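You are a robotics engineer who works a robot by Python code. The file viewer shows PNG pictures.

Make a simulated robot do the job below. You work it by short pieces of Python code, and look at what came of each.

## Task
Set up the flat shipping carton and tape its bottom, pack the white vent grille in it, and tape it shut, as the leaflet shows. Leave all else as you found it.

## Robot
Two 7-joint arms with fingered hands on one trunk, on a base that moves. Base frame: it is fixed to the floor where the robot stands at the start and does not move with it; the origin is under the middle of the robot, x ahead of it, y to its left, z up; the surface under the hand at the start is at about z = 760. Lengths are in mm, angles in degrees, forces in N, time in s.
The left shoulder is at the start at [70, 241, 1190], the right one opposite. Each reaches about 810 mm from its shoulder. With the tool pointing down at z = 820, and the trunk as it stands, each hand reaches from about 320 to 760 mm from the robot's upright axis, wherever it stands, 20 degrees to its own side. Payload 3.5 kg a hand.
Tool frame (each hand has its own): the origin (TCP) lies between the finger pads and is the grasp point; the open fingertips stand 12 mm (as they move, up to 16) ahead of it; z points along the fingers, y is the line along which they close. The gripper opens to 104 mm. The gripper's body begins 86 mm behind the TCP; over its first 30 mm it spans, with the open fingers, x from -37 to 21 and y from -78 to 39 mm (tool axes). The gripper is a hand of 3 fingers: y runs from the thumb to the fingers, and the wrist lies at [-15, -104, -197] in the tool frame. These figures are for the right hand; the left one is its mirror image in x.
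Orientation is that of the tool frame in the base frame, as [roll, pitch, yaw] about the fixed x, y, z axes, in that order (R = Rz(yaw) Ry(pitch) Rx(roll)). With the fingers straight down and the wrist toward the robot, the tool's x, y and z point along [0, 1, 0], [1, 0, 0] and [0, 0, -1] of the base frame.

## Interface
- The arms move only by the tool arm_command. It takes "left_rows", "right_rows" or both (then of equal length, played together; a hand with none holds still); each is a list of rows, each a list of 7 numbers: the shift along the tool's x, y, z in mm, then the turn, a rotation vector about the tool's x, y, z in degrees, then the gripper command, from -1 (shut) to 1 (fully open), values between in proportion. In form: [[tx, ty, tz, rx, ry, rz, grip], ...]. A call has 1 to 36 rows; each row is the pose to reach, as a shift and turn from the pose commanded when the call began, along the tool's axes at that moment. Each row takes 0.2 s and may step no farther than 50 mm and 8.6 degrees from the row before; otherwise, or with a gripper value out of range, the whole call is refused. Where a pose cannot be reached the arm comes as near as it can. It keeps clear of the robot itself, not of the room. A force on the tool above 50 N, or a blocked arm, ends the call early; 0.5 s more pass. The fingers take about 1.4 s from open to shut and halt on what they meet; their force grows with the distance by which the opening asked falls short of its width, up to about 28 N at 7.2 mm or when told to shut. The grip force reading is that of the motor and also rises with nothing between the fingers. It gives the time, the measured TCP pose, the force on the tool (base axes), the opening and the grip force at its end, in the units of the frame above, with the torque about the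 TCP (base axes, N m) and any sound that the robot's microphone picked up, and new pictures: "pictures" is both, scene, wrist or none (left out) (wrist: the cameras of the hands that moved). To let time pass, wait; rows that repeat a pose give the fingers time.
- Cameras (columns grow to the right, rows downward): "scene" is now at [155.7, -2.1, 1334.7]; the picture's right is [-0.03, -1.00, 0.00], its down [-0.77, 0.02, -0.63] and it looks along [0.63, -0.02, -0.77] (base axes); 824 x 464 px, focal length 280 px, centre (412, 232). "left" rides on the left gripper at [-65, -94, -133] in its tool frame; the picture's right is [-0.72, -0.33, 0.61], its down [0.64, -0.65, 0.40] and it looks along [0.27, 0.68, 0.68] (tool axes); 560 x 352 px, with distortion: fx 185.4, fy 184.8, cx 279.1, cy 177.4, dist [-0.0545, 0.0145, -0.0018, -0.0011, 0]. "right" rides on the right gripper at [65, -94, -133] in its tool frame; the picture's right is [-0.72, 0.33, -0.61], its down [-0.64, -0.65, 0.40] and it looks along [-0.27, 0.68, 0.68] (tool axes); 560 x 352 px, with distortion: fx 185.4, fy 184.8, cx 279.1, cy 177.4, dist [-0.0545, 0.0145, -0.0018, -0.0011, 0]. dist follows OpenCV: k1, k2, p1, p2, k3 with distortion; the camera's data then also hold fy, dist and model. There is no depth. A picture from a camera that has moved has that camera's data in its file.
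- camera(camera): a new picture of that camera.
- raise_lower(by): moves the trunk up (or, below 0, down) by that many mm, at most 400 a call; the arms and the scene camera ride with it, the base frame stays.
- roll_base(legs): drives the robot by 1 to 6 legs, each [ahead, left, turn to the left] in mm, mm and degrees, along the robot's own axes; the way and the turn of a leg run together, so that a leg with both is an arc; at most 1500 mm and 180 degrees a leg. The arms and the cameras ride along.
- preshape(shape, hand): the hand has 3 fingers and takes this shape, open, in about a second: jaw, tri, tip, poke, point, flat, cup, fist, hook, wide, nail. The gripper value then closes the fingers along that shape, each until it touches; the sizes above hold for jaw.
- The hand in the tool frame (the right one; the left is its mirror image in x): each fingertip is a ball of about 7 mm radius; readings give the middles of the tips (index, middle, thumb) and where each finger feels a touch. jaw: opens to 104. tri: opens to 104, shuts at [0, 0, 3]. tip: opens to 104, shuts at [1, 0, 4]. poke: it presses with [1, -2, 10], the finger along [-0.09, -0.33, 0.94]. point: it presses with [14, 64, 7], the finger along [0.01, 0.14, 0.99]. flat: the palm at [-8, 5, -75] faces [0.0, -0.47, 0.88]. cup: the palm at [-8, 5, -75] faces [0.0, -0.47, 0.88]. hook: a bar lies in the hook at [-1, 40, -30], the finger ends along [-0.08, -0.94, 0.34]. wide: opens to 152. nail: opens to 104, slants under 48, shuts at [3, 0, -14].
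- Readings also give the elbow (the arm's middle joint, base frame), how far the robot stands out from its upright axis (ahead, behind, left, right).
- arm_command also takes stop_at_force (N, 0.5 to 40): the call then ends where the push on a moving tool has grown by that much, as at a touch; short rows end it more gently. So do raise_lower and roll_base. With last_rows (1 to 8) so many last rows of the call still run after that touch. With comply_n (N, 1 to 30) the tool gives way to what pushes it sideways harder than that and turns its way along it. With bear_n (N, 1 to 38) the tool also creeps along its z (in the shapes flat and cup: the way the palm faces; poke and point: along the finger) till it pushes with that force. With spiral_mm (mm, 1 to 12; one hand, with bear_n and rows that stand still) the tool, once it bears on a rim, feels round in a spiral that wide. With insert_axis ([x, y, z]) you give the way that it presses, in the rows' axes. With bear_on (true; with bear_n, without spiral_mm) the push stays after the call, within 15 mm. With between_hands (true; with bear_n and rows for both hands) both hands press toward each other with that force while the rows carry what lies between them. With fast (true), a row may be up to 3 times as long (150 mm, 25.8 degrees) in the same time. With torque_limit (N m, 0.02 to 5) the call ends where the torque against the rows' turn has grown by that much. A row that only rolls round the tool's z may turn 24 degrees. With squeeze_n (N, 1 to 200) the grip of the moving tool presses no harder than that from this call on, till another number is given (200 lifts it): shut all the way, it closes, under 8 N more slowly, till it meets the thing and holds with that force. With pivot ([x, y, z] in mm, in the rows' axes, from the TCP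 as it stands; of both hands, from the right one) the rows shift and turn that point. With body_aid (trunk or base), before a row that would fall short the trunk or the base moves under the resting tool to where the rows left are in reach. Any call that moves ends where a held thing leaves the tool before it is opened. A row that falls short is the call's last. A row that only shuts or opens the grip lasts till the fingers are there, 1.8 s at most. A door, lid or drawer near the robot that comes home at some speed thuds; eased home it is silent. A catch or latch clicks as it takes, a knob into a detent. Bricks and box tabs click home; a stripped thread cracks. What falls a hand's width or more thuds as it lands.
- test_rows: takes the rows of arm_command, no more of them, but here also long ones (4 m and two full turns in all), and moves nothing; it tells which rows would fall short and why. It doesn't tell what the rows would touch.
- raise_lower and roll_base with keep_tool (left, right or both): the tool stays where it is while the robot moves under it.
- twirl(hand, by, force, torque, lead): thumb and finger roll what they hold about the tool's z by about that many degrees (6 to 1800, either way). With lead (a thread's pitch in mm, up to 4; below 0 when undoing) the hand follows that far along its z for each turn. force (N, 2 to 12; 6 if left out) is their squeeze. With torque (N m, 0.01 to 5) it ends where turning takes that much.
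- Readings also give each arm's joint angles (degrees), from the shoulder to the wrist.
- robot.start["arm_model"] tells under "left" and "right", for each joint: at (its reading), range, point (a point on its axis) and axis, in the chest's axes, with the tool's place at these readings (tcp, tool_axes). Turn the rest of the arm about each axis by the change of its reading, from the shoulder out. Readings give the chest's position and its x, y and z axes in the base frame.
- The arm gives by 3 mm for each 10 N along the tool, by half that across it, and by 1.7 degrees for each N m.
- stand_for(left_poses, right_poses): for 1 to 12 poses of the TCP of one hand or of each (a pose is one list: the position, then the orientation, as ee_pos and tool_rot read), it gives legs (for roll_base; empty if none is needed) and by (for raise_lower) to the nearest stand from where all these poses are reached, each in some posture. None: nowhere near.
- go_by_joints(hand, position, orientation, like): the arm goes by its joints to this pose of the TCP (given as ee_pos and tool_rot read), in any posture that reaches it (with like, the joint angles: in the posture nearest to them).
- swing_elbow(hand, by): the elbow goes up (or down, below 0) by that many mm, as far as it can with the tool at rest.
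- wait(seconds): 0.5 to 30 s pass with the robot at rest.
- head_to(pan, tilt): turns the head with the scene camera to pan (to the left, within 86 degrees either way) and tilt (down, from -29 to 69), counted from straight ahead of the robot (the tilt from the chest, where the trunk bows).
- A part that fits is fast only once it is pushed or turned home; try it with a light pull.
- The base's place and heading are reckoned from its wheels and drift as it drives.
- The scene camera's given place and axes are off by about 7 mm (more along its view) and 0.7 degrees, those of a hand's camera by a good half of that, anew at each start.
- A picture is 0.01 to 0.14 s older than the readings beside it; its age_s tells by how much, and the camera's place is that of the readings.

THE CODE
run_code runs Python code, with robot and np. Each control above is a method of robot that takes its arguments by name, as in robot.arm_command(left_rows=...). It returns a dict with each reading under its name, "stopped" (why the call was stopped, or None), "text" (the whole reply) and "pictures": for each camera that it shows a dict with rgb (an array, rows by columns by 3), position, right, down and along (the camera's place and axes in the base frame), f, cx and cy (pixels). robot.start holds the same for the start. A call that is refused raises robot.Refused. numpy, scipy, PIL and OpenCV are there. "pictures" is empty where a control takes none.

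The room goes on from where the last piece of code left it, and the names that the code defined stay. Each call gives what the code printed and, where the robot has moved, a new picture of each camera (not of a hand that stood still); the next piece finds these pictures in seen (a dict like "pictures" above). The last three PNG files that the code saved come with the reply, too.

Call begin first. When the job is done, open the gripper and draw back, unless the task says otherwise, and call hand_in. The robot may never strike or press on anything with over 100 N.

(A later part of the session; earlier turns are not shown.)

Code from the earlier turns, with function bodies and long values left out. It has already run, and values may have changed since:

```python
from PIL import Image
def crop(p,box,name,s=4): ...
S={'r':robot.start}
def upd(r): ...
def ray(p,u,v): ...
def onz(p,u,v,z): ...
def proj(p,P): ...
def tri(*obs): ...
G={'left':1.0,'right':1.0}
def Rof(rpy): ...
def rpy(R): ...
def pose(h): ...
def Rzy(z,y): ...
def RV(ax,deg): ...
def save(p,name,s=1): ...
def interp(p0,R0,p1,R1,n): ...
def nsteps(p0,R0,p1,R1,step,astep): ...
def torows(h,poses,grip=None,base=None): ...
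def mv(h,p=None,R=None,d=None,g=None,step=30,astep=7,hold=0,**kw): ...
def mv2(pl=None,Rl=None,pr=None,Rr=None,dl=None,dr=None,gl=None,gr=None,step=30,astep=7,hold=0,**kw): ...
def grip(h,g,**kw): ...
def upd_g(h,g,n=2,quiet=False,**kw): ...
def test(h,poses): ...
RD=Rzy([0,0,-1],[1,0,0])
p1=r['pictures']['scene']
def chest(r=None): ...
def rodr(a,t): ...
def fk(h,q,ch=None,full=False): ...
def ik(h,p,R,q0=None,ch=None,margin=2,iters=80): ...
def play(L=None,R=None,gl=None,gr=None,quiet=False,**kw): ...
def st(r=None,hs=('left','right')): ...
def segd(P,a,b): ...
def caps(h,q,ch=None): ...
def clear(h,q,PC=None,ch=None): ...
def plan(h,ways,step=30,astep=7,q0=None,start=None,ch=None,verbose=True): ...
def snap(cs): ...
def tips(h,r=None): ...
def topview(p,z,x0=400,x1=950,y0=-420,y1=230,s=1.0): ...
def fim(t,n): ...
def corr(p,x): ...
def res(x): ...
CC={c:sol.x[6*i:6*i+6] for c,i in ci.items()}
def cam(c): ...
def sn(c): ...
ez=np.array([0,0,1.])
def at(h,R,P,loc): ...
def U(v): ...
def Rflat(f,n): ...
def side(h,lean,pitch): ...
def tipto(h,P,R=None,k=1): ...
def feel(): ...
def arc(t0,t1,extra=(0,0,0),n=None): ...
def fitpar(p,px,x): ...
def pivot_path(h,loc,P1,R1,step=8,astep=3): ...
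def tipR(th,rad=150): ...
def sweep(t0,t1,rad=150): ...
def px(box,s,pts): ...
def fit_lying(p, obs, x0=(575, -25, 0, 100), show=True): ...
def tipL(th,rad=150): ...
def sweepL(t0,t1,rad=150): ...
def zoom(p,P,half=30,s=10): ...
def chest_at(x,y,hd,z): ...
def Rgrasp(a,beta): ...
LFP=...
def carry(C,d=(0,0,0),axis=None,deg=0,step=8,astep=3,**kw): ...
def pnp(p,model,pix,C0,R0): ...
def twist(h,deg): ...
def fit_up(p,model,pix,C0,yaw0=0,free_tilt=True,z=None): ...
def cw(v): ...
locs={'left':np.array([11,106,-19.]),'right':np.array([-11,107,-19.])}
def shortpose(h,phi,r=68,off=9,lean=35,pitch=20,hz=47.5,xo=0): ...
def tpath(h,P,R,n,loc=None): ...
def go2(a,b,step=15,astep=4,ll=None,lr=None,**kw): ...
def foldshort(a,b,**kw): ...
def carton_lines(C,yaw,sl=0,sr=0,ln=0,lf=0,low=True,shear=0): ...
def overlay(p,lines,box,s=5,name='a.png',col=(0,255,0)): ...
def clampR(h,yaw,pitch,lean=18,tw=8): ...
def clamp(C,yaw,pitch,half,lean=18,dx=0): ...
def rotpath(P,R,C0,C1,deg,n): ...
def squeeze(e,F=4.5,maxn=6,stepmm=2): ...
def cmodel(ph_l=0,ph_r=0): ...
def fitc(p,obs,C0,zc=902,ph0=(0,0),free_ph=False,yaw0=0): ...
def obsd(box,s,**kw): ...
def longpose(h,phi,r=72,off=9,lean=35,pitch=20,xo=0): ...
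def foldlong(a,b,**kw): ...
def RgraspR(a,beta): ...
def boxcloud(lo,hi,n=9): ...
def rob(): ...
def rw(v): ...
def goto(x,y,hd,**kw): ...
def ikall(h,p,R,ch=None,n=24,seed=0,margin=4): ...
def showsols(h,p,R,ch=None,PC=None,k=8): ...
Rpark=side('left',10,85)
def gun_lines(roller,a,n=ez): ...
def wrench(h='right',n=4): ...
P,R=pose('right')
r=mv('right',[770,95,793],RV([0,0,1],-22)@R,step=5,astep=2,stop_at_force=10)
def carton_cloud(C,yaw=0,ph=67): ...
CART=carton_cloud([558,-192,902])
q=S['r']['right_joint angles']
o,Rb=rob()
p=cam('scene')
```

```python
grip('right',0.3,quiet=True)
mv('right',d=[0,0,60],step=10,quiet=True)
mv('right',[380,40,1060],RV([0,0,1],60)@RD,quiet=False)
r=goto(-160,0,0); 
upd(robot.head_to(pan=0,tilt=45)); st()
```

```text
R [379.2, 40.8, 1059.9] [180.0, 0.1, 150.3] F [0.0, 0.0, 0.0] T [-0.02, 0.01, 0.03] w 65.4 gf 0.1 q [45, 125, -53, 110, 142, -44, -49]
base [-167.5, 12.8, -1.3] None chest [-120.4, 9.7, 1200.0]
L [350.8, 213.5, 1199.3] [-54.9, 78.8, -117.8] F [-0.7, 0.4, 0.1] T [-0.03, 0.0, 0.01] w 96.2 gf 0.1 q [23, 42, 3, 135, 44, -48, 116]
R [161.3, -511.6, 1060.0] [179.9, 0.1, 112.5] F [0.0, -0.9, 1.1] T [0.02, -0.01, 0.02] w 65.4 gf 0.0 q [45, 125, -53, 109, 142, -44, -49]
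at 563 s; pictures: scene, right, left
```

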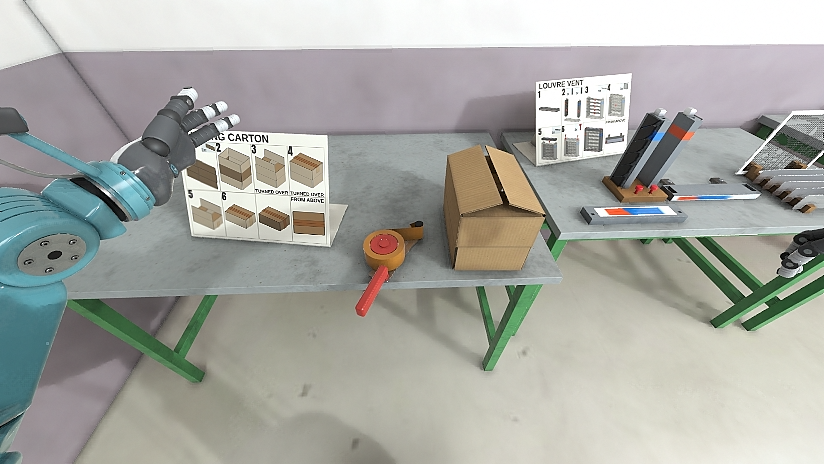

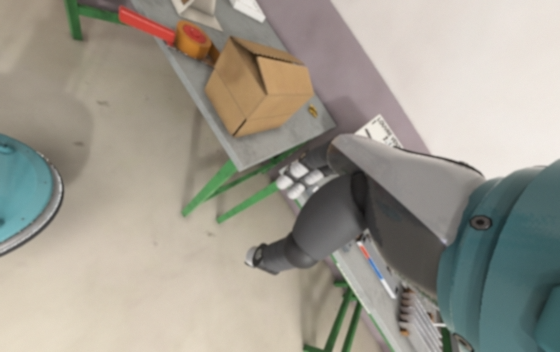

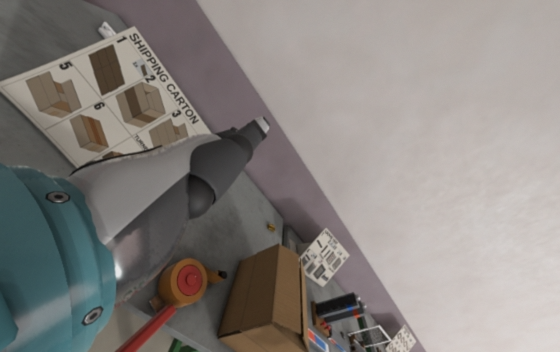

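```python
ps=sn('scene');print(onz(ps,419,223,815),onz(ps,383.5,242,815))
r=upd(robot.go_by_joints(hand='right',position=[300,-330,1080],orientation=rpy(RD),like=[45,30,-25,125,25,-110,40])); st(r,['right'])
goto(40,-70,0)
Rv=RV([0,1,0],-15)@RD
x=plan('left',[([620,100,1130],RV([0,1,0],-40)@RD),([700,70,900],Rv)])
```

```text
[566.14 -29.25 815.  ] [495.26  67.46 815.  ]
R [299.7, -329.4, 1079.5] [-180.0, 0.1, 90.1] F [0.3, 0.3, -0.3] T [0.01, 0.02, 0.03] w 65.5 gf 0.0 q [56, 61, -21, 122, 62, -98, 37]
base [35.2, -69.7, -0.1] None chest [82.6, -70.7, 1200.3]
  [ 620.  100. 1130.] q [ 68.  41. -52. 126.   9. -83.  61.] err 0.0 leaflet (150, 'thumb')
  [700.  70. 900.] q [ 62.  25. -61.  83.  16. -63.  56.] err 0.0 leaflet (96, 'wr')
at 567 s; pictures: scene, right, left
```

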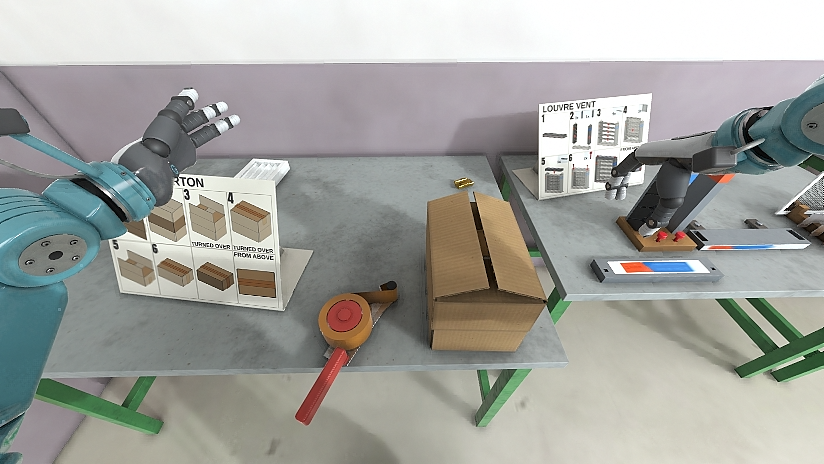

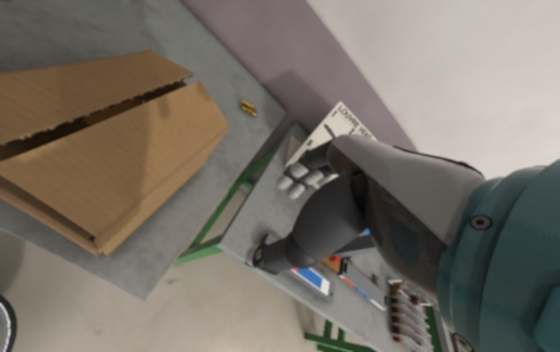

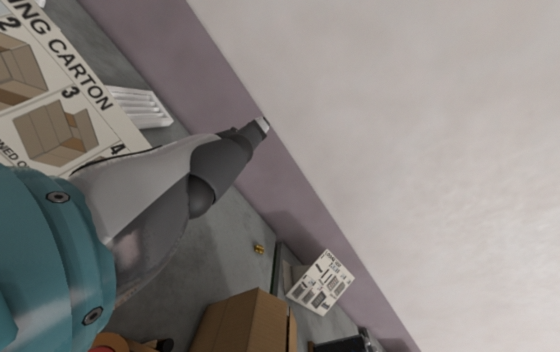

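```python
play(L=x,quiet=True)
mv('left',[705,60,835],Rv,step=12)
pn=cam('left');print(pn['position'],proj(pn,[[566,-29,815],[495,67,815]]))
Image.fromarray(topview(pn,815,x0=440,x1=640,y0=-90,y1=130,s=5)).save('a.png')
```

```text
L [703.7, 64.1, 835.4] [165.2, -0.1, 89.8] F [-0.8, -0.6, -0.6] T [-0.01, -0.01, -0.01] w 96.2 gf 0.0 q [57, 21, -61, 74, 10, -55, 57]
[575.69  -3.72 939.67] [[    823.63     481.06]
 [ 330955.76 1124888.76]]
at 575 s; pictures: scene, left, a.png
```

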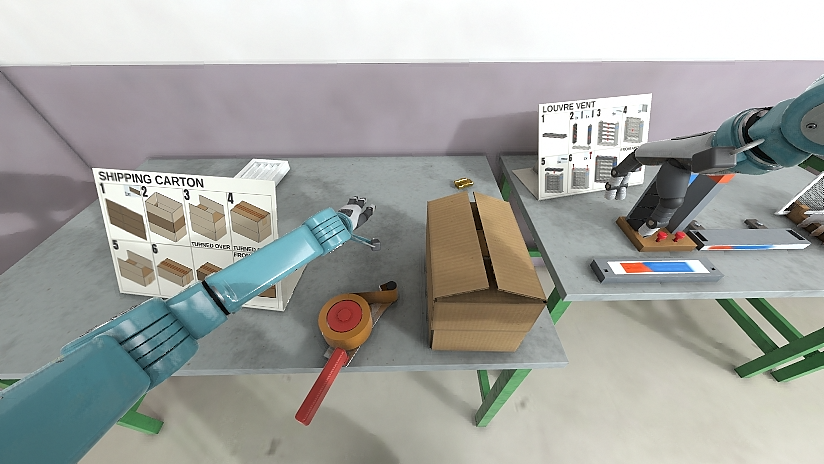

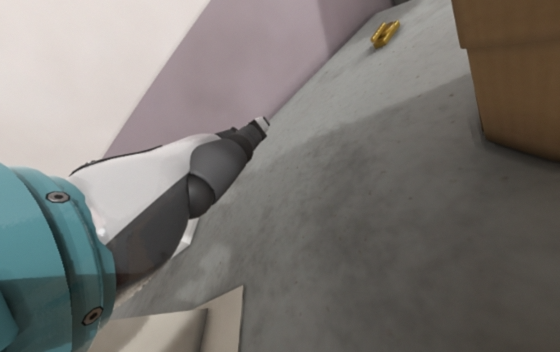

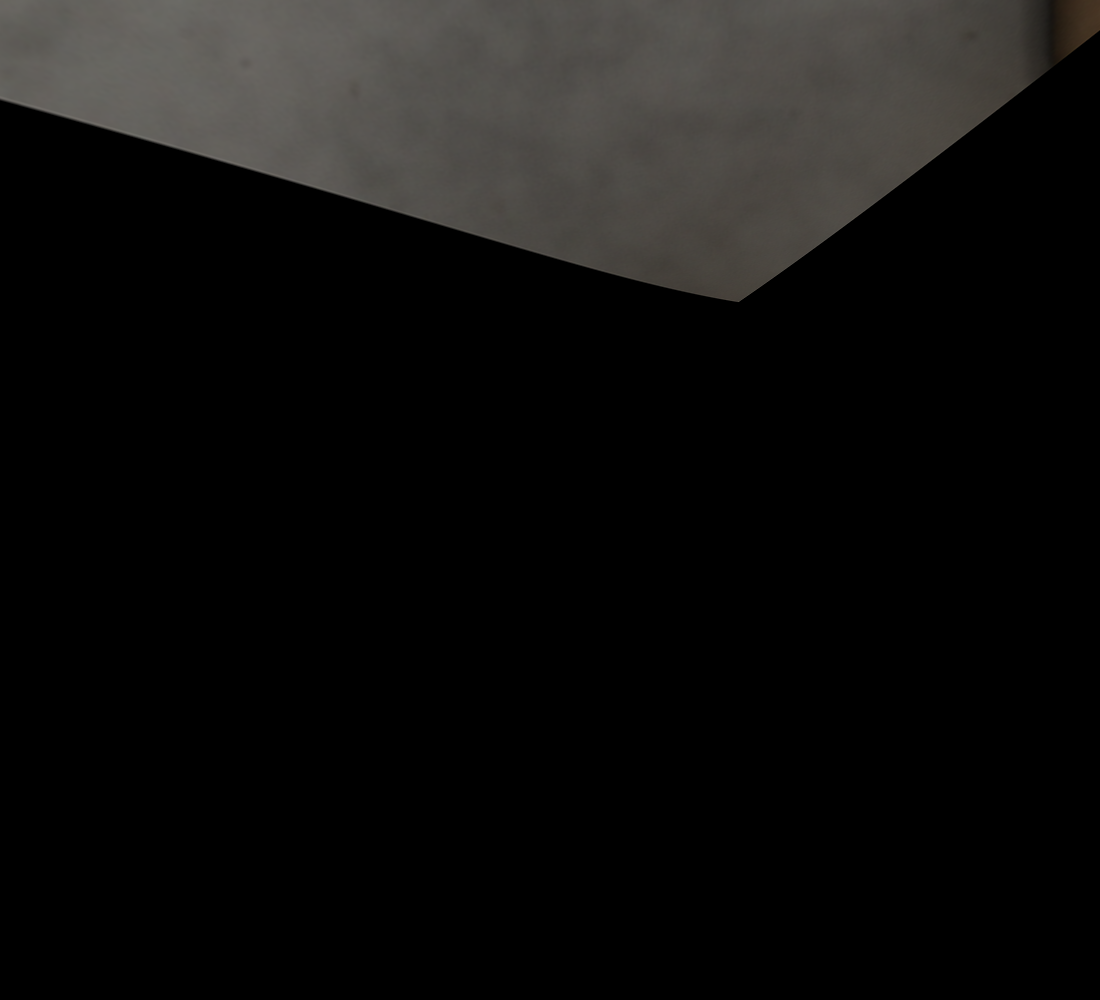

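```python
Rv=RV([0,0,1],-25)@RV([0,1,0],22)@RD
def campose(h,P,R):
    m=1 if h=='right' else -1
    p=dict(seen[h]);p['position']=np.array(P)+R@np.array([65*m,-94,-133.]);
    p['right']=R@np.array([-.72,.33*m,-.61*m]);p['down']=R@np.array([-.64*m,-.65,.40]);p['along']=R@np.array([-.27*m,.68,.68]);return p
Pv=np.array([635,60,812.]);c=campose('left',Pv,Rv);print(c['position'],proj(c,[[566,-29,815],[495,67,815]]),Pv+np.array(S['r']['left_fingertips'])@Rv.T)
x=plan('left',[([670,60,850],Rv),(Pv,Rv)],step=10,astep=4)
play(L=x,stop_at_force=4)
pn=cam('left');print(pn['position'],proj(pn,[[566,-29,815],[495,67,815]]))
Image.fromarray(topview(pn,815,x0=440,x1=640,y0=-90,y1=130,s=5)).save('a.png')
```

```text
[573.69  16.87 970.53] [[409.78 152.06]
 [458.87 336.33]] [[719.37   8.19 799.44]
 [735.39  25.32 789.7 ]
 [681.82  -6.19 834.36]]
  [670.  60. 850.] q [ 77.   6. -62.  33.  59. -71.  -1.] err 0.1 leaflet (87, 'fore')
  [635.  60. 812.] q [ 70.  13. -64.  51.  56. -71.   8.] err 0.3 leaflet (87, 'fore')
L [637.4, 59.0, 812.2] [-158.6, 0.2, 65.3] F [0.2, 0.6, -0.3] T [-0.01, -0.03, -0.04] w 96.2 gf 0.1 q [70, 13, -64, 51, 55, -71, 8]
[572.46  14.6  970.89] [[407.82 156.44]
 [454.38 341.6 ]]
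at 580 s; pictures: scene, left, a.png
```

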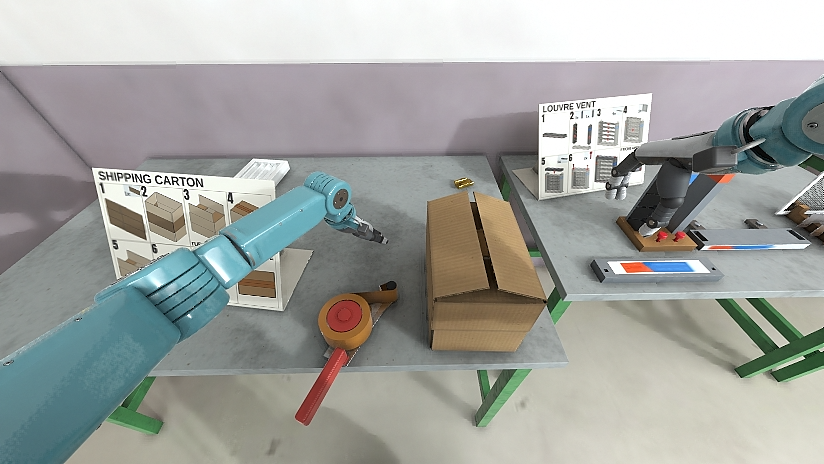

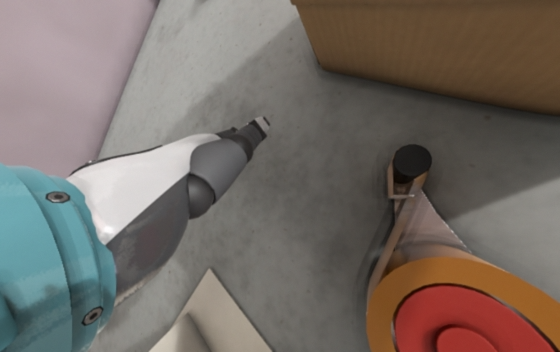

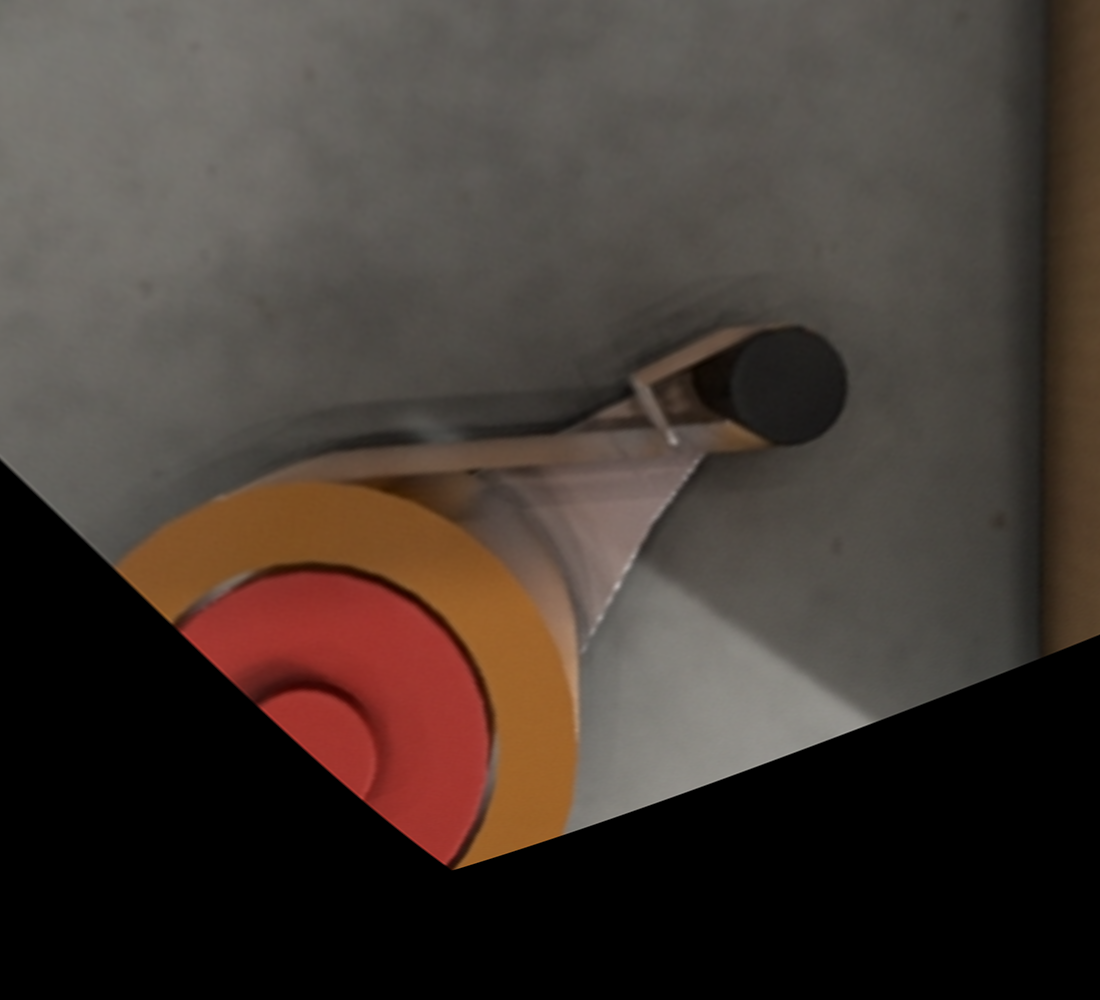

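```python
mv('left',[600,80,950],Rv,quiet=True)
mv('left',[520,150,1060],RV([0,1,0],-20)@RD,quiet=True)
Rs=Rzy([0.3,0.8,-0.2],[1,-0.3,0.3])
Rs=Rflat([0.55,0.7,0.25],[-0.75,0.6,0.0])
x=plan('right',[([400,-130,1130],Rs)]);play(R=x)
ims=[]
r=upd(robot.preshape(shape='hook',hand='right'));G['right']=1.0
for g in (1,0,-0.5,-1):
    r=grip('right',g,quiet=True,n=3);print(g,r['right_fingertips'],r['right_gripper_width'],r['right_grip_force'])
    p=cam('scene');P,R=pose('right')
    u,v=proj(p,P+R@[0,10,-55])[0].astype(int)
    ls=[[P+R@np.array(a,float),P+R@np.array(b,float)] for a,b in (([0,0,0],[0,0,-80]),([0,0,0],[0,60,0]))]+[[P+R@np.array([-1,40,-30.])],[P+R@np.array([-8,5,-75.])]]
    ims.append(overlay(p,ls,(u-90,max(v-80,0),u+90,max(v-80,0)+160),4,None))
Image.fromarray(np.vstack([np.hstack(ims[:2]),np.hstack(ims[2:])])).save('a.png')
```

```text
[ 400. -130. 1130.] q [ 14.  17.  -4. 125. 106. -59.  30.] err 0.0 leaflet (390, 'fing')
R [398.3, -130.0, 1129.0] [62.2, -74.2, -128.3] F [-0.3, -0.1, 0.4] T [-0.01, -0.03, 0.0] w 65.4 gf 0.0 q [14, 17, -4, 125, 106, -59, 30]
1 [[8.5, 33.2, -15.9], [-9.6, 37.0, -10.1], [49.1, 49.0, -42.0]] 40.1 0.0
0 [[7.2, 11.6, -33.2], [-10.2, 12.8, -28.8], [47.3, 49.4, -41.4]] 19.5 0.0
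-0.5 [[6.8, 5.9, -42.7], [-10.5, 6.3, -40.4], [49.3, 48.3, -42.6]] 10.3 0.1
-1 [[6.4, 1.9, -61.5], [-9.9, 2.0, -59.8], [39.6, 52.8, -43.0]] 0.2 27.2
at 594 s; pictures: scene, right, left, a.png
```

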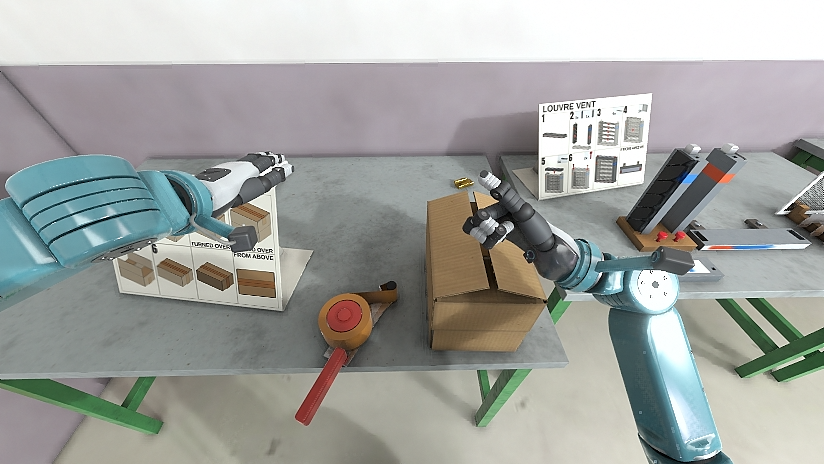

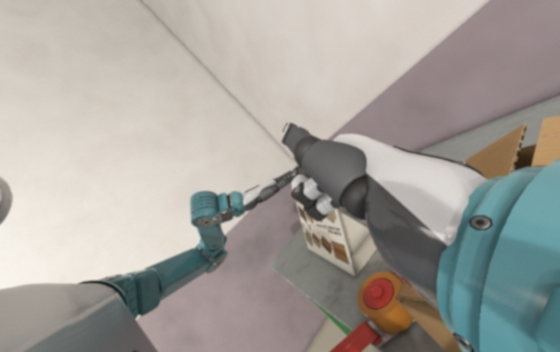

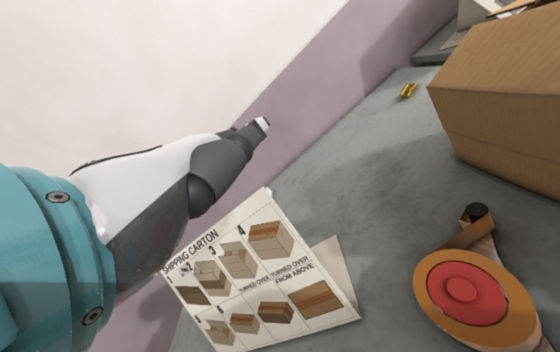

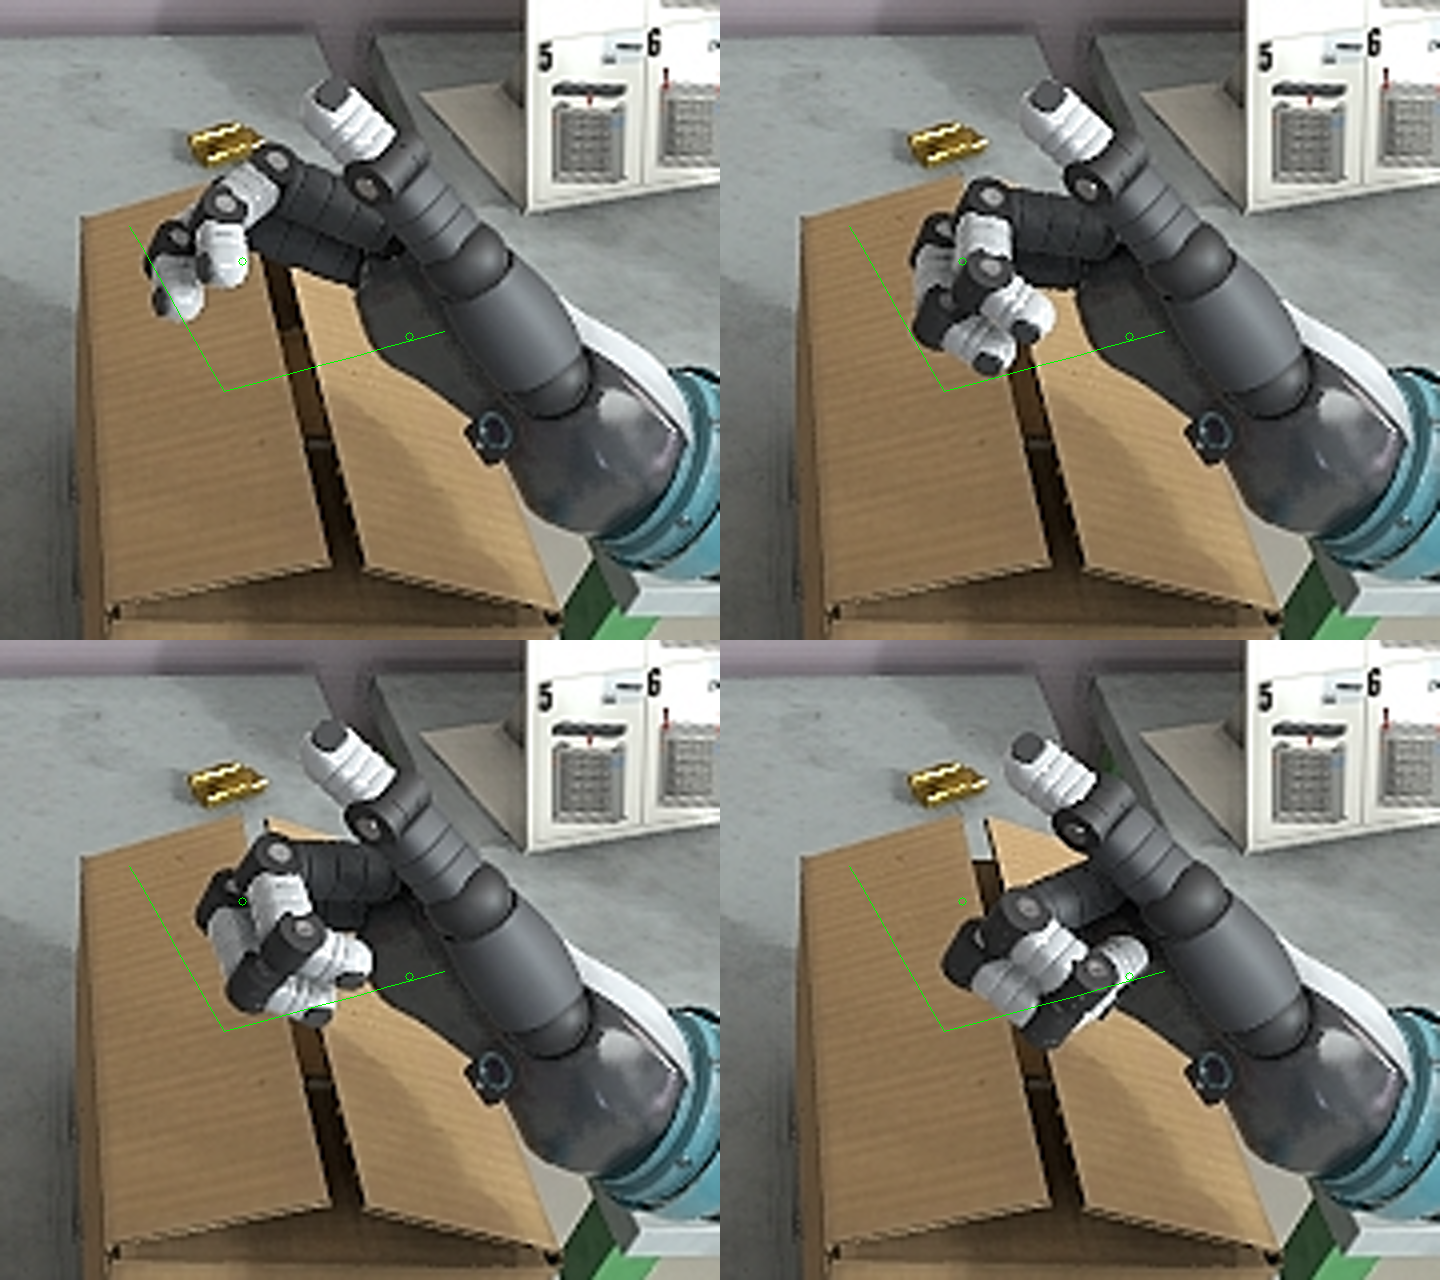

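```python
def gun_lines(roller,a,n=ez):
    u=np.cross(n,a);W=lambda A,Uu,N:roller+A*a+Uu*u+N*n;th=np.linspace(0,2*np.pi,25);out=[]
    for N in (-24,25): out.append([W(-106.3+53.5*np.cos(t),59.9+53.5*np.sin(t),N) for t in th]);out.append([W(12*np.cos(t),12*np.sin(t),N) for t in th[::2]])
    for N in (-14,14): out.append([W(-165,19,N),W(-294,19,N),W(-294,41,N),W(-165,41,N),W(-165,19,N)])
    out.append([W(-19.8,16.8,25),W(-10.6,28.5,25),W(-10.6,28.5,-24)])
    return out
g2=np.array([563,-27.8,790]);a2=RV([0,0,1],-23.1)@np.array([1.,0,0]);u2=np.cross(ez,a2)
ps=cam('scene');pl=cam('left')
_=overlay(ps,gun_lines(g2,a2),(280,270,420,435),6,'a.png');_=overlay(pl,gun_lines(g2,a2),(380,180,560,352),5,'b.png')
BAR=np.array([0,13,-54.3])
Rh=Rflat(-ez,-u2);Ph=g2-215*a2+30*u2-Rh@BAR;print(Ph,Ph+Rh@[-15,-104,-197])
for bx,by,hd,z in [(-100,300,0,1200),(-60,400,0,1200),(-100,250,0,1280),(-100,350,15,1200)]:
    print(bx,by,hd,z);s=showsols('right',Ph,Rh,chest_at(bx,by,hd,z),CART,k=5)
```

```text
[355.81  34.44 775.96] [418.66 143.56 960.33]
-100 300 0 1200
   q [  37.   -7.   -6.   68.  -25. -110.  -64.] elbow [142. 100. 952.] marg 5 (151, 'wr') (121, 'thumb')
   q [ 38. -17.  10.  67. 136. 104. 107.] elbow [139. 145. 961.] marg 6 (150, 'wr') (121, 'thumb')
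   q [  56.   20.  -64.   67.   40. -105.  -27.] elbow [ 197.  -19. 1013.] marg 10 (150, 'wr') (121, 'thumb')
   q [  72.   23.  -94.   68. -115.   93.  163.] elbow [ 229.  -31. 1070.] marg 9 (151, 'wr') (121, 'thumb')
   q [  95.   10. -143.   68.  105.  -65.  -14.] elbow [ 268.   22. 1163.] marg 4 (151, 'wr') (121, 'thumb')
-60 400 0 1200
   q [  28.   -5.    9.   83.  -33. -108.  -82.] elbow [143. 179. 926.] marg 7 (150, 'wr') (121, 'thumb')
   q [ 33. -18.  27.  83. -52. -98. -94.] elbow [157. 241. 945.] marg 5 (150, 'wr') (121, 'thumb')
   q [  46.   36.  -55.   83.   38. -106.  -32.] elbow [ 183.   -0. 1007.] marg 9 (150, 'wr') (121, 'thumb')
   q [ 63.  41. -83.  83.  56. -95. -22.] elbow [ 213.  -18. 1061.] marg 20 (150, 'wr') (121, 'thumb')
   q [  98.   29. -143.   83.   92.  -62.  -12.] elbow [ 283.   29. 1177.] marg 4 (150, 'wr') (121, 'thumb')
-100 250 0 1280
   q [ 51. -10. -20.  20. -10. -84. -44.] elbow [ 184.   73. 1096.] marg 13 (151, 'wr') (121, 'thumb')
   q [ 51. -14.   6.  19. -36. -82. -49.] elbow [ 182.   82. 1097.] marg 9 (151, 'wr') (121, 'thumb')
   q [ 57.  -5. -67.  20.  37. -82. -36.] elbow [ 193.   60. 1104.] marg 18 (151, 'wr') (121, 'thumb')
   q [ 62.  -4. -99.  20.  68. -78. -33.] elbow [ 199.   59. 1113.] marg 18 (151, 'wr') (121, 'thumb')
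   q [ 68. -19. 143.  19.  11.  65. 136.] elbow [ 200.   91. 1127.] marg 4 (151, 'wr') (121, 'thumb')
-100 350 15 1200
   q [  26.   -4.   22.   89.  -36. -110.  -82.] elbow [144. 175. 919.] marg 5 (151, 'wr') (121, 'thumb')
   q [  30.   41.  -33.   89.   33. -111.  -31.] elbow [188. -13. 986.] marg 4 (150, 'wr') (121, 'thumb')
   q [  45.   51.  -59.   89.   51. -101.  -19.] elbow [ 220.  -38. 1038.] marg 14 (151, 'wr') (121, 'thumb')
   q [ 66.  54. -91.  89.  65. -88. -11.] elbow [ 253.  -40. 1092.] marg 27 (151, 'wr') (121, 'thumb')
   q [  99.   43. -143.   89.   89.  -63.   -6.] elbow [ 305.   11. 1180.] marg 4 (151, 'wr') (121, 'thumb')
at 594 s; pictures: a.png, b.png
```

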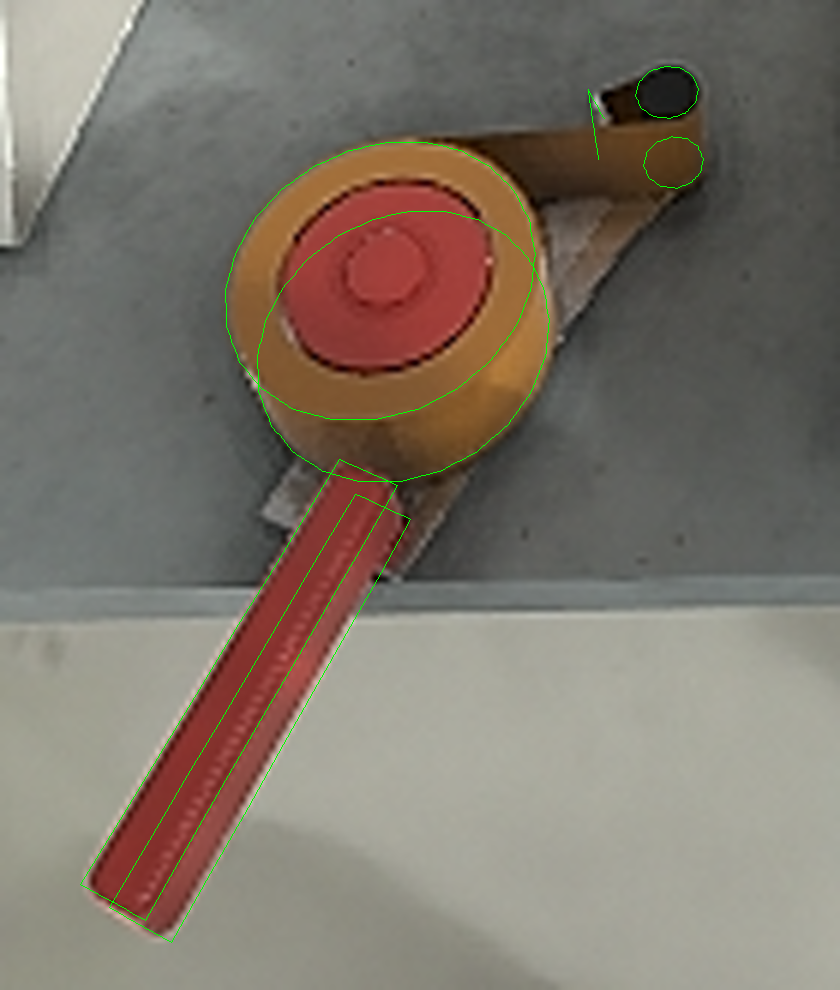

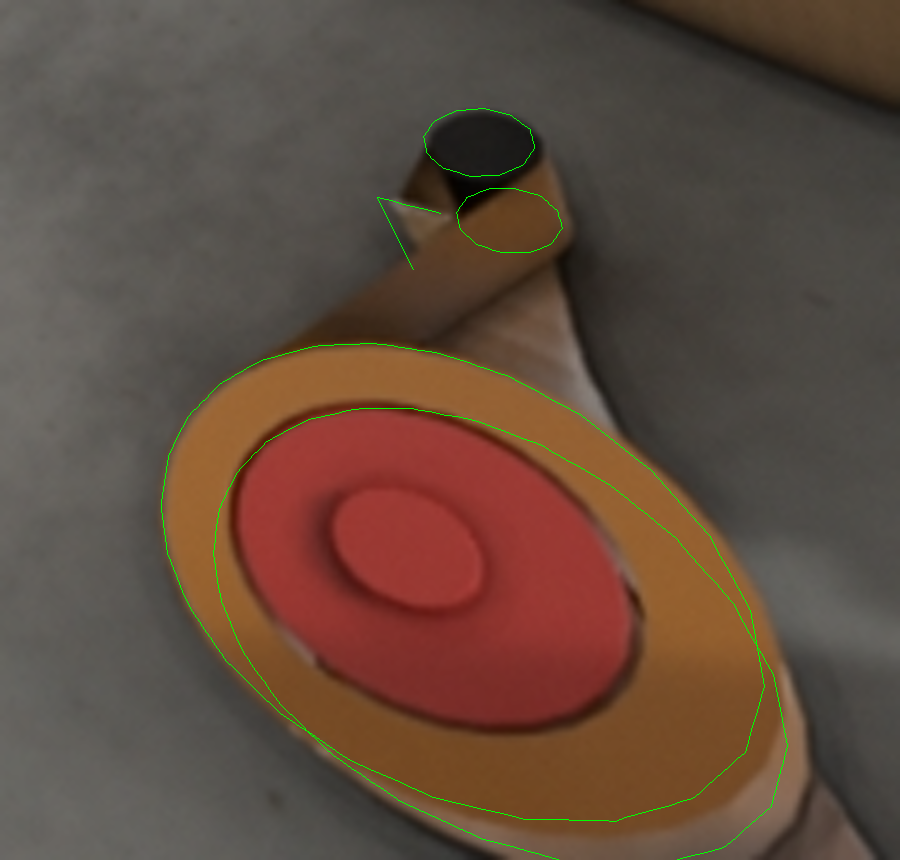

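```python
Rk=Rflat([0.35,-0.25,-1],[-1,0,0])
w=[(np.array(P,float)-Rk@locs['left'],Rk) for P in ([570,78,880],[566,78,797],[521,78,797])]
x=plan('left',w,verbose=True)
mv('right',[330,-330,1100],quiet=True)
play(L=tpath('left',*w[0],16),quiet=True)
mv('left',*w[1],step=8,stop_at_force=3,quiet=True);print(tips('left'))
mv('left',*w[2],step=4,stop_at_force=5);print(tips('left'))
mv('left',d=[15,0,0],quiet=True);mv('left',d=[0,0,100],quiet=True)
ps=cam('scene');Image.fromarray(topview(ps,815,x0=250,x1=620,y0=-90,y1=200,s=3)).save('a.png')
```

```text
[480.  82. 940.] q [  66.   36.  -54.   94.   79. -100.   49.] err 0.0 leaflet (107, 'fing')
  [476.  82. 857.] q [ 59.  35. -57.  90.  73. -91.  44.] err 0.0 leaflet (92, 'wr')
  [431.  82. 857.] q [ 54.  40. -57. 102.  73. -91.  51.] err 0.0 leaflet (92, 'wr')
[[563.71  57.78 812.96]
 [567.03  76.62 796.26]
 [550.04  39.96 861.25]]
L [431.4, 82.7, 855.8] [-136.7, 14.4, 90.1] F [0.3, 0.4, -0.1] T [-0.02, 0.0, 0.04] w 96.2 gf 0.1 q [53, 40, -56, 102, 73, -91, 50]
[[516.98  58.7  812.4 ]
 [521.73  78.8  795.78]
 [505.18  42.71 861.2 ]]
at 609 s; pictures: scene, right, left, a.png
```

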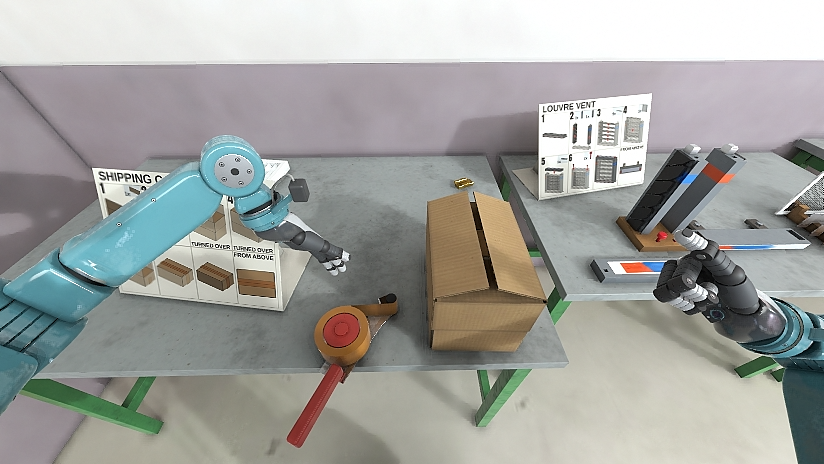

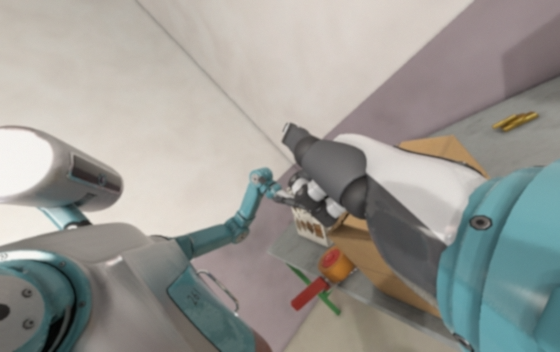

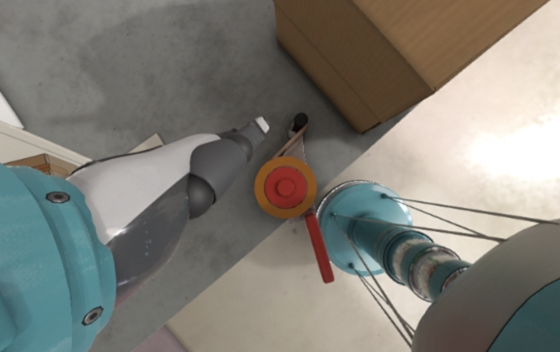

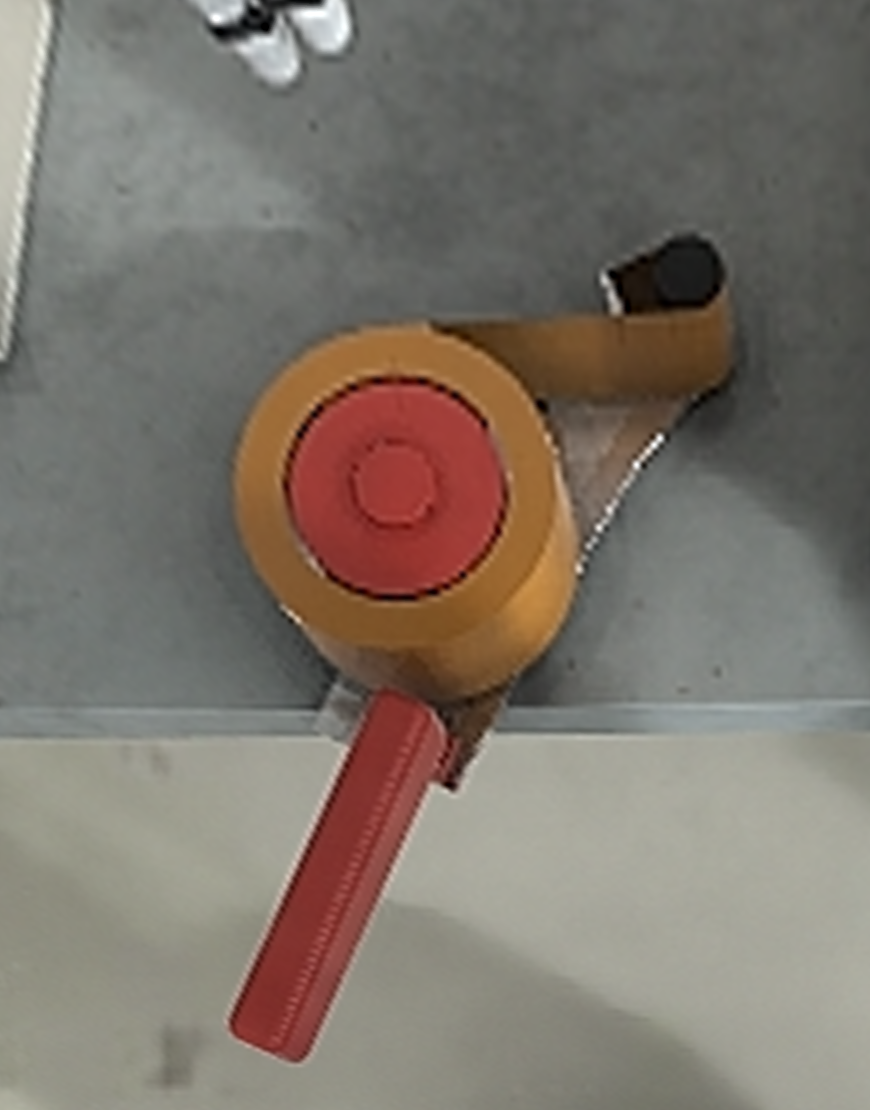

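```python
g2=np.array([529.3,-29.7,790]);a2=RV([0,0,1],-24.4)@np.array([1.,0,0]);u2=np.cross(ez,a2)
p1c=corr(p1,CC['scene']);print('wall',onz(p1c,190,462,0),onz(p1c,222,385,0))
o,Rb=rob()
x=plan('left',[([470,130,1100],Rflat([0.7,-0.25,-.7],[-.5,-.8,0])),(rw([520,230,1230]),Rb@Rpark)]);play(L=x)
grip('right',1,quiet=True)
goto(-110,-70,0);goto(-110,330,0)
Rh=Rflat(-ez,-u2);Ph=g2-215*a2+30*u2-Rh@BAR
s=showsols('right',Ph+40*u2+[0,0,130],Rh,None,CART,k=6);st()
```

```text
wall [ 184.22 1262.4     0.  ] [ 485.  1295.1    0. ]
  [ 470.  130. 1100.] q [ 41.  73. -19. 127.  95. -63.  95.] err 0.0 leaflet (138, 'palm')
  [ 556.  159. 1230.] q [ 27.  63.  -4. 132.  45. -35. 132.] err 0.1 leaflet (138, 'palm')
L [555.1, 154.5, 1228.8] [-55.0, 78.8, -117.2] F [0.4, -0.3, 0.2] T [0.0, 0.01, -0.02] w 0.0 gf 0.0 q [28, 62, -5, 133, 44, -37, 133]
base [-111.3, -75.2, -0.3] None chest [-67.6, -69.8, 1198.2]
base [-114.1, 337.8, -1.1] None chest [-64.1, 335.3, 1199.0]
   q [  80.   28.  -83.   83.   69. -111.  -13.] elbow [ 218.  -25. 1115.] marg 4 (196, 'palm') (162, 'thumb')
   q [  80.   28.  -84.   83.   70. -111.  -13.] elbow [ 218.  -25. 1116.] marg 4 (196, 'palm') (162, 'thumb')
   q [  82.   28.  -85.   83.   71. -110.  -12.] elbow [ 220.  -26. 1121.] marg 5 (196, 'palm') (162, 'thumb')
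   q [  89.   28.  -97.   83.   79. -103.  -11.] elbow [ 226.  -25. 1151.] marg 12 (196, 'palm') (162, 'thumb')
   q [ 116.   13. -143.   83.  114.  -72.  -14.] elbow [ 241.   38. 1266.] marg 4 (196, 'palm') (162, 'thumb')
   q [ 116.   13. -143.   83.  -66.   72.  166.] elbow [ 241.   39. 1267.] marg 4 (196, 'palm') (162, 'thumb')
L [409.5, 554.9, 1228.8] [-54.7, 78.8, -117.6] F [0.8, -0.4, -0.3] T [0.01, -0.03, -0.01] w 0.0 gf 0.0 q [28, 62, -5, 133, 44, -37, 133]
R [180.2, 73.6, 1101.7] [62.4, -74.3, -129.3] F [0.0, 0.0, 0.4] T [-0.03, 0.0, 0.0] w 39.8 gf 0.0 q [-4, 28, 31, 116, 137, -85, 18]
at 617 s; pictures: scene, right, left
```

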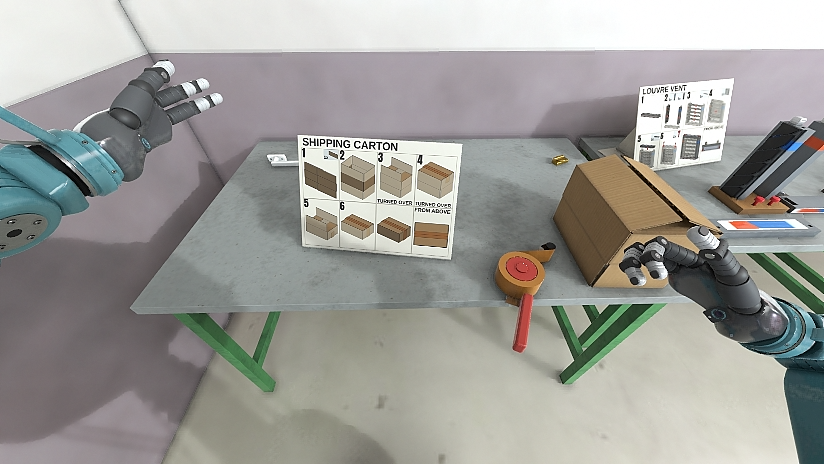

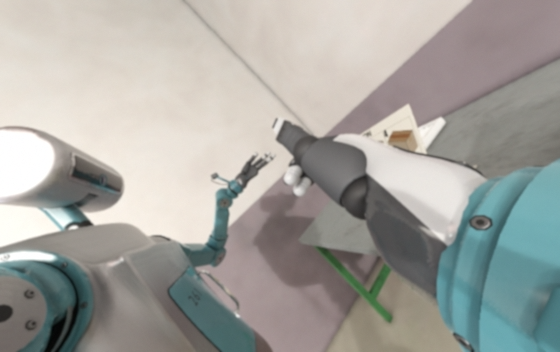

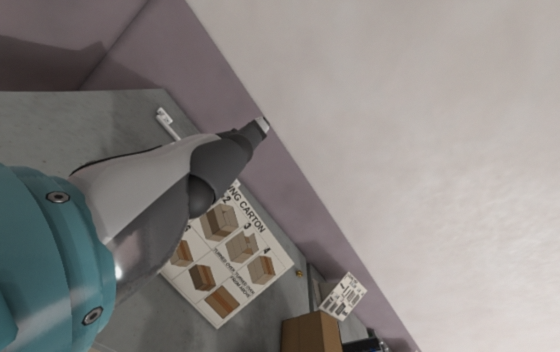

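```python
Rmid=RV(a2,-25)@Rh
print(Rmid@[0,.883,.47])
Pm=np.array([290,90,980.])
s=showsols('right',Pm,Rmid,None,CART,k=6)
```

```text
[-0.17 -0.38 -0.91]
   q [ 106.   13. -122.   83.  102. -111.   -1.] elbow [ 250.   48. 1224.] marg 4 (231, 'wr') (218, 'fing')
   q [ 106.   13. -122.   83.  102. -111.   -1.] elbow [ 250.   48. 1224.] marg 4 (231, 'wr') (218, 'fing')
   q [ 106.   13. -122.   83.  102. -111.   -1.] elbow [ 250.   48. 1224.] marg 4 (231, 'wr') (218, 'fing')
   q [ 106.   13. -122.   83.  102. -111.   -1.] elbow [ 250.   48. 1224.] marg 4 (231, 'wr') (218, 'fing')
   q [ 113.    7. -135.   83.  112. -101.   -4.] elbow [ 248.   76. 1259.] marg 12 (231, 'wr') (218, 'fing')
   q [ 118.    2. -143.   83.  119.  -95.   -7.] elbow [ 244.   98. 1278.] marg 4 (231, 'wr') (218, 'fing')
at 617 s; pictures: none, as the robot has not moved
```

```python
Rmid=RV(a2,25)@Rh;Pm=np.array([320,110,960.])
q,e=ik('right',Pm,Rmid,[70,35,-75,90,60,-85,-10]);print(q,e)
r=upd(robot.go_by_joints(hand='right',position=list(Pm),orientation=rpy(Rmid),like=[float(a) for a in q])); st(r,['right'])
x=plan('right',[(Ph+32*u2+[0,0,110],Rh),(Ph+32*u2,Rh),(Ph,Rh)],step=15,astep=4)
ps=cam('scene');_=overlay(ps,gun_lines(g2,a2),(470,220,590,370),6,'a.png')
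```

```text
[  78.31   40.56  -67.67  105.11   78.1  -102.57   -6.11] 0.006146913987296203
R [319.9, 109.7, 959.4] [-143.0, 0.0, 155.7] F [-0.2, 0.8, 0.9] T [-0.03, 0.0, -0.02] w 39.8 gf 0.2 q [77, 40, -65, 105, 77, -104, -6]
  [337.  66. 886.] q [  76.   28.  -81.   83.   66. -111.  -14.] err 0.0 leaflet (193, 'palm')
  [337.  66. 776.] q [ 68.  23. -85.  68.  59. -97. -18.] err 0.3 leaflet (148, 'wr')
  [324.  37. 776.] q [ 67.  29. -85.  74.  59. -97. -18.] err 0.3 leaflet (148, 'wr')
at 621 s; pictures: scene, right, a.png
```

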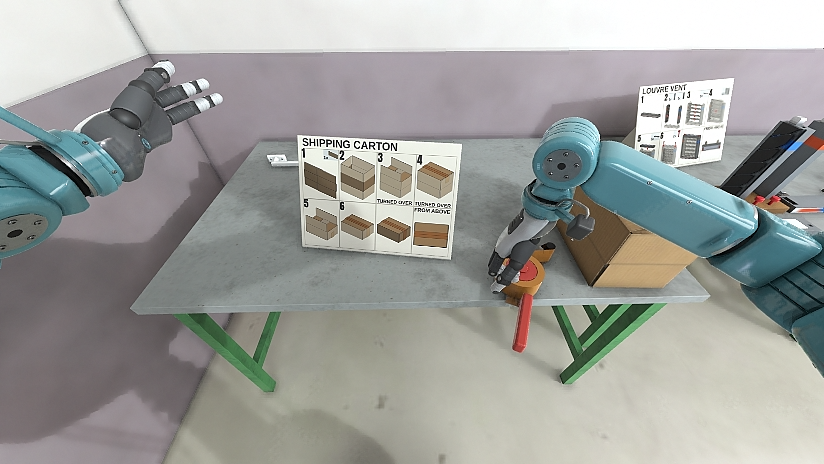

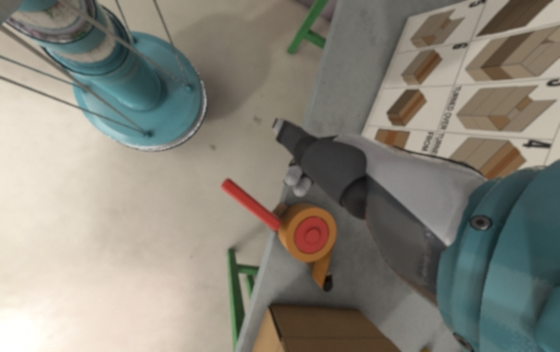

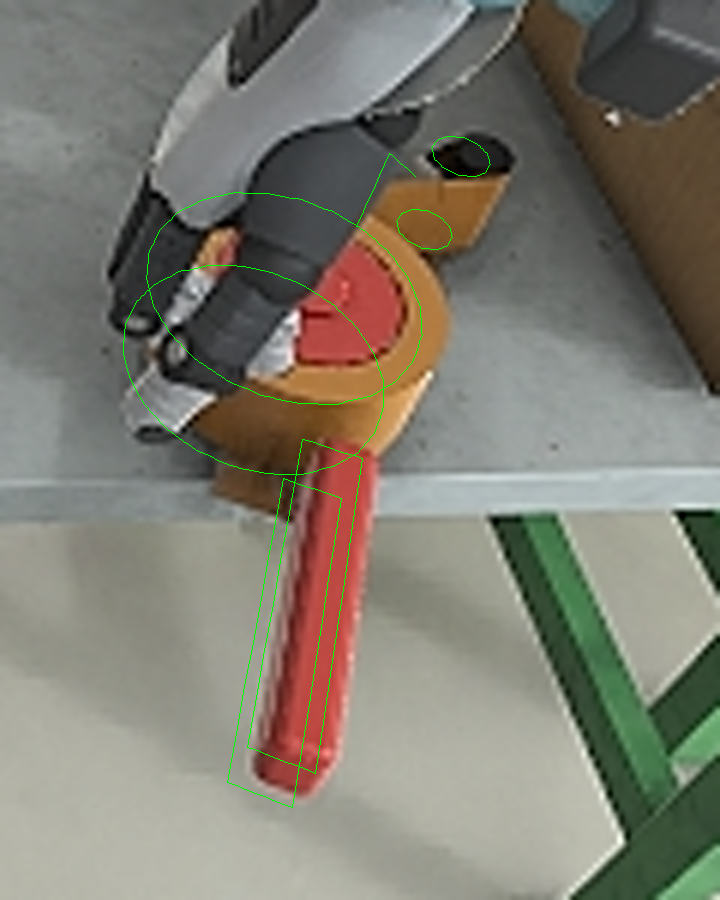

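```python
play(R=plan('right',[(Ph+32*u2+[0,0,110],Rh)],step=15,astep=4,verbose=False),quiet=True)
pr=cam('right');ps=cam('scene')
Image.fromarray(np.hstack([topview(pr,815,x0=250,x1=580,y0=-90,y1=160,s=3),topview(ps,804,x0=250,x1=580,y0=-90,y1=160,s=3)])).save('a.png')
```

```text
at 623 s; pictures: scene, right, a.png
```

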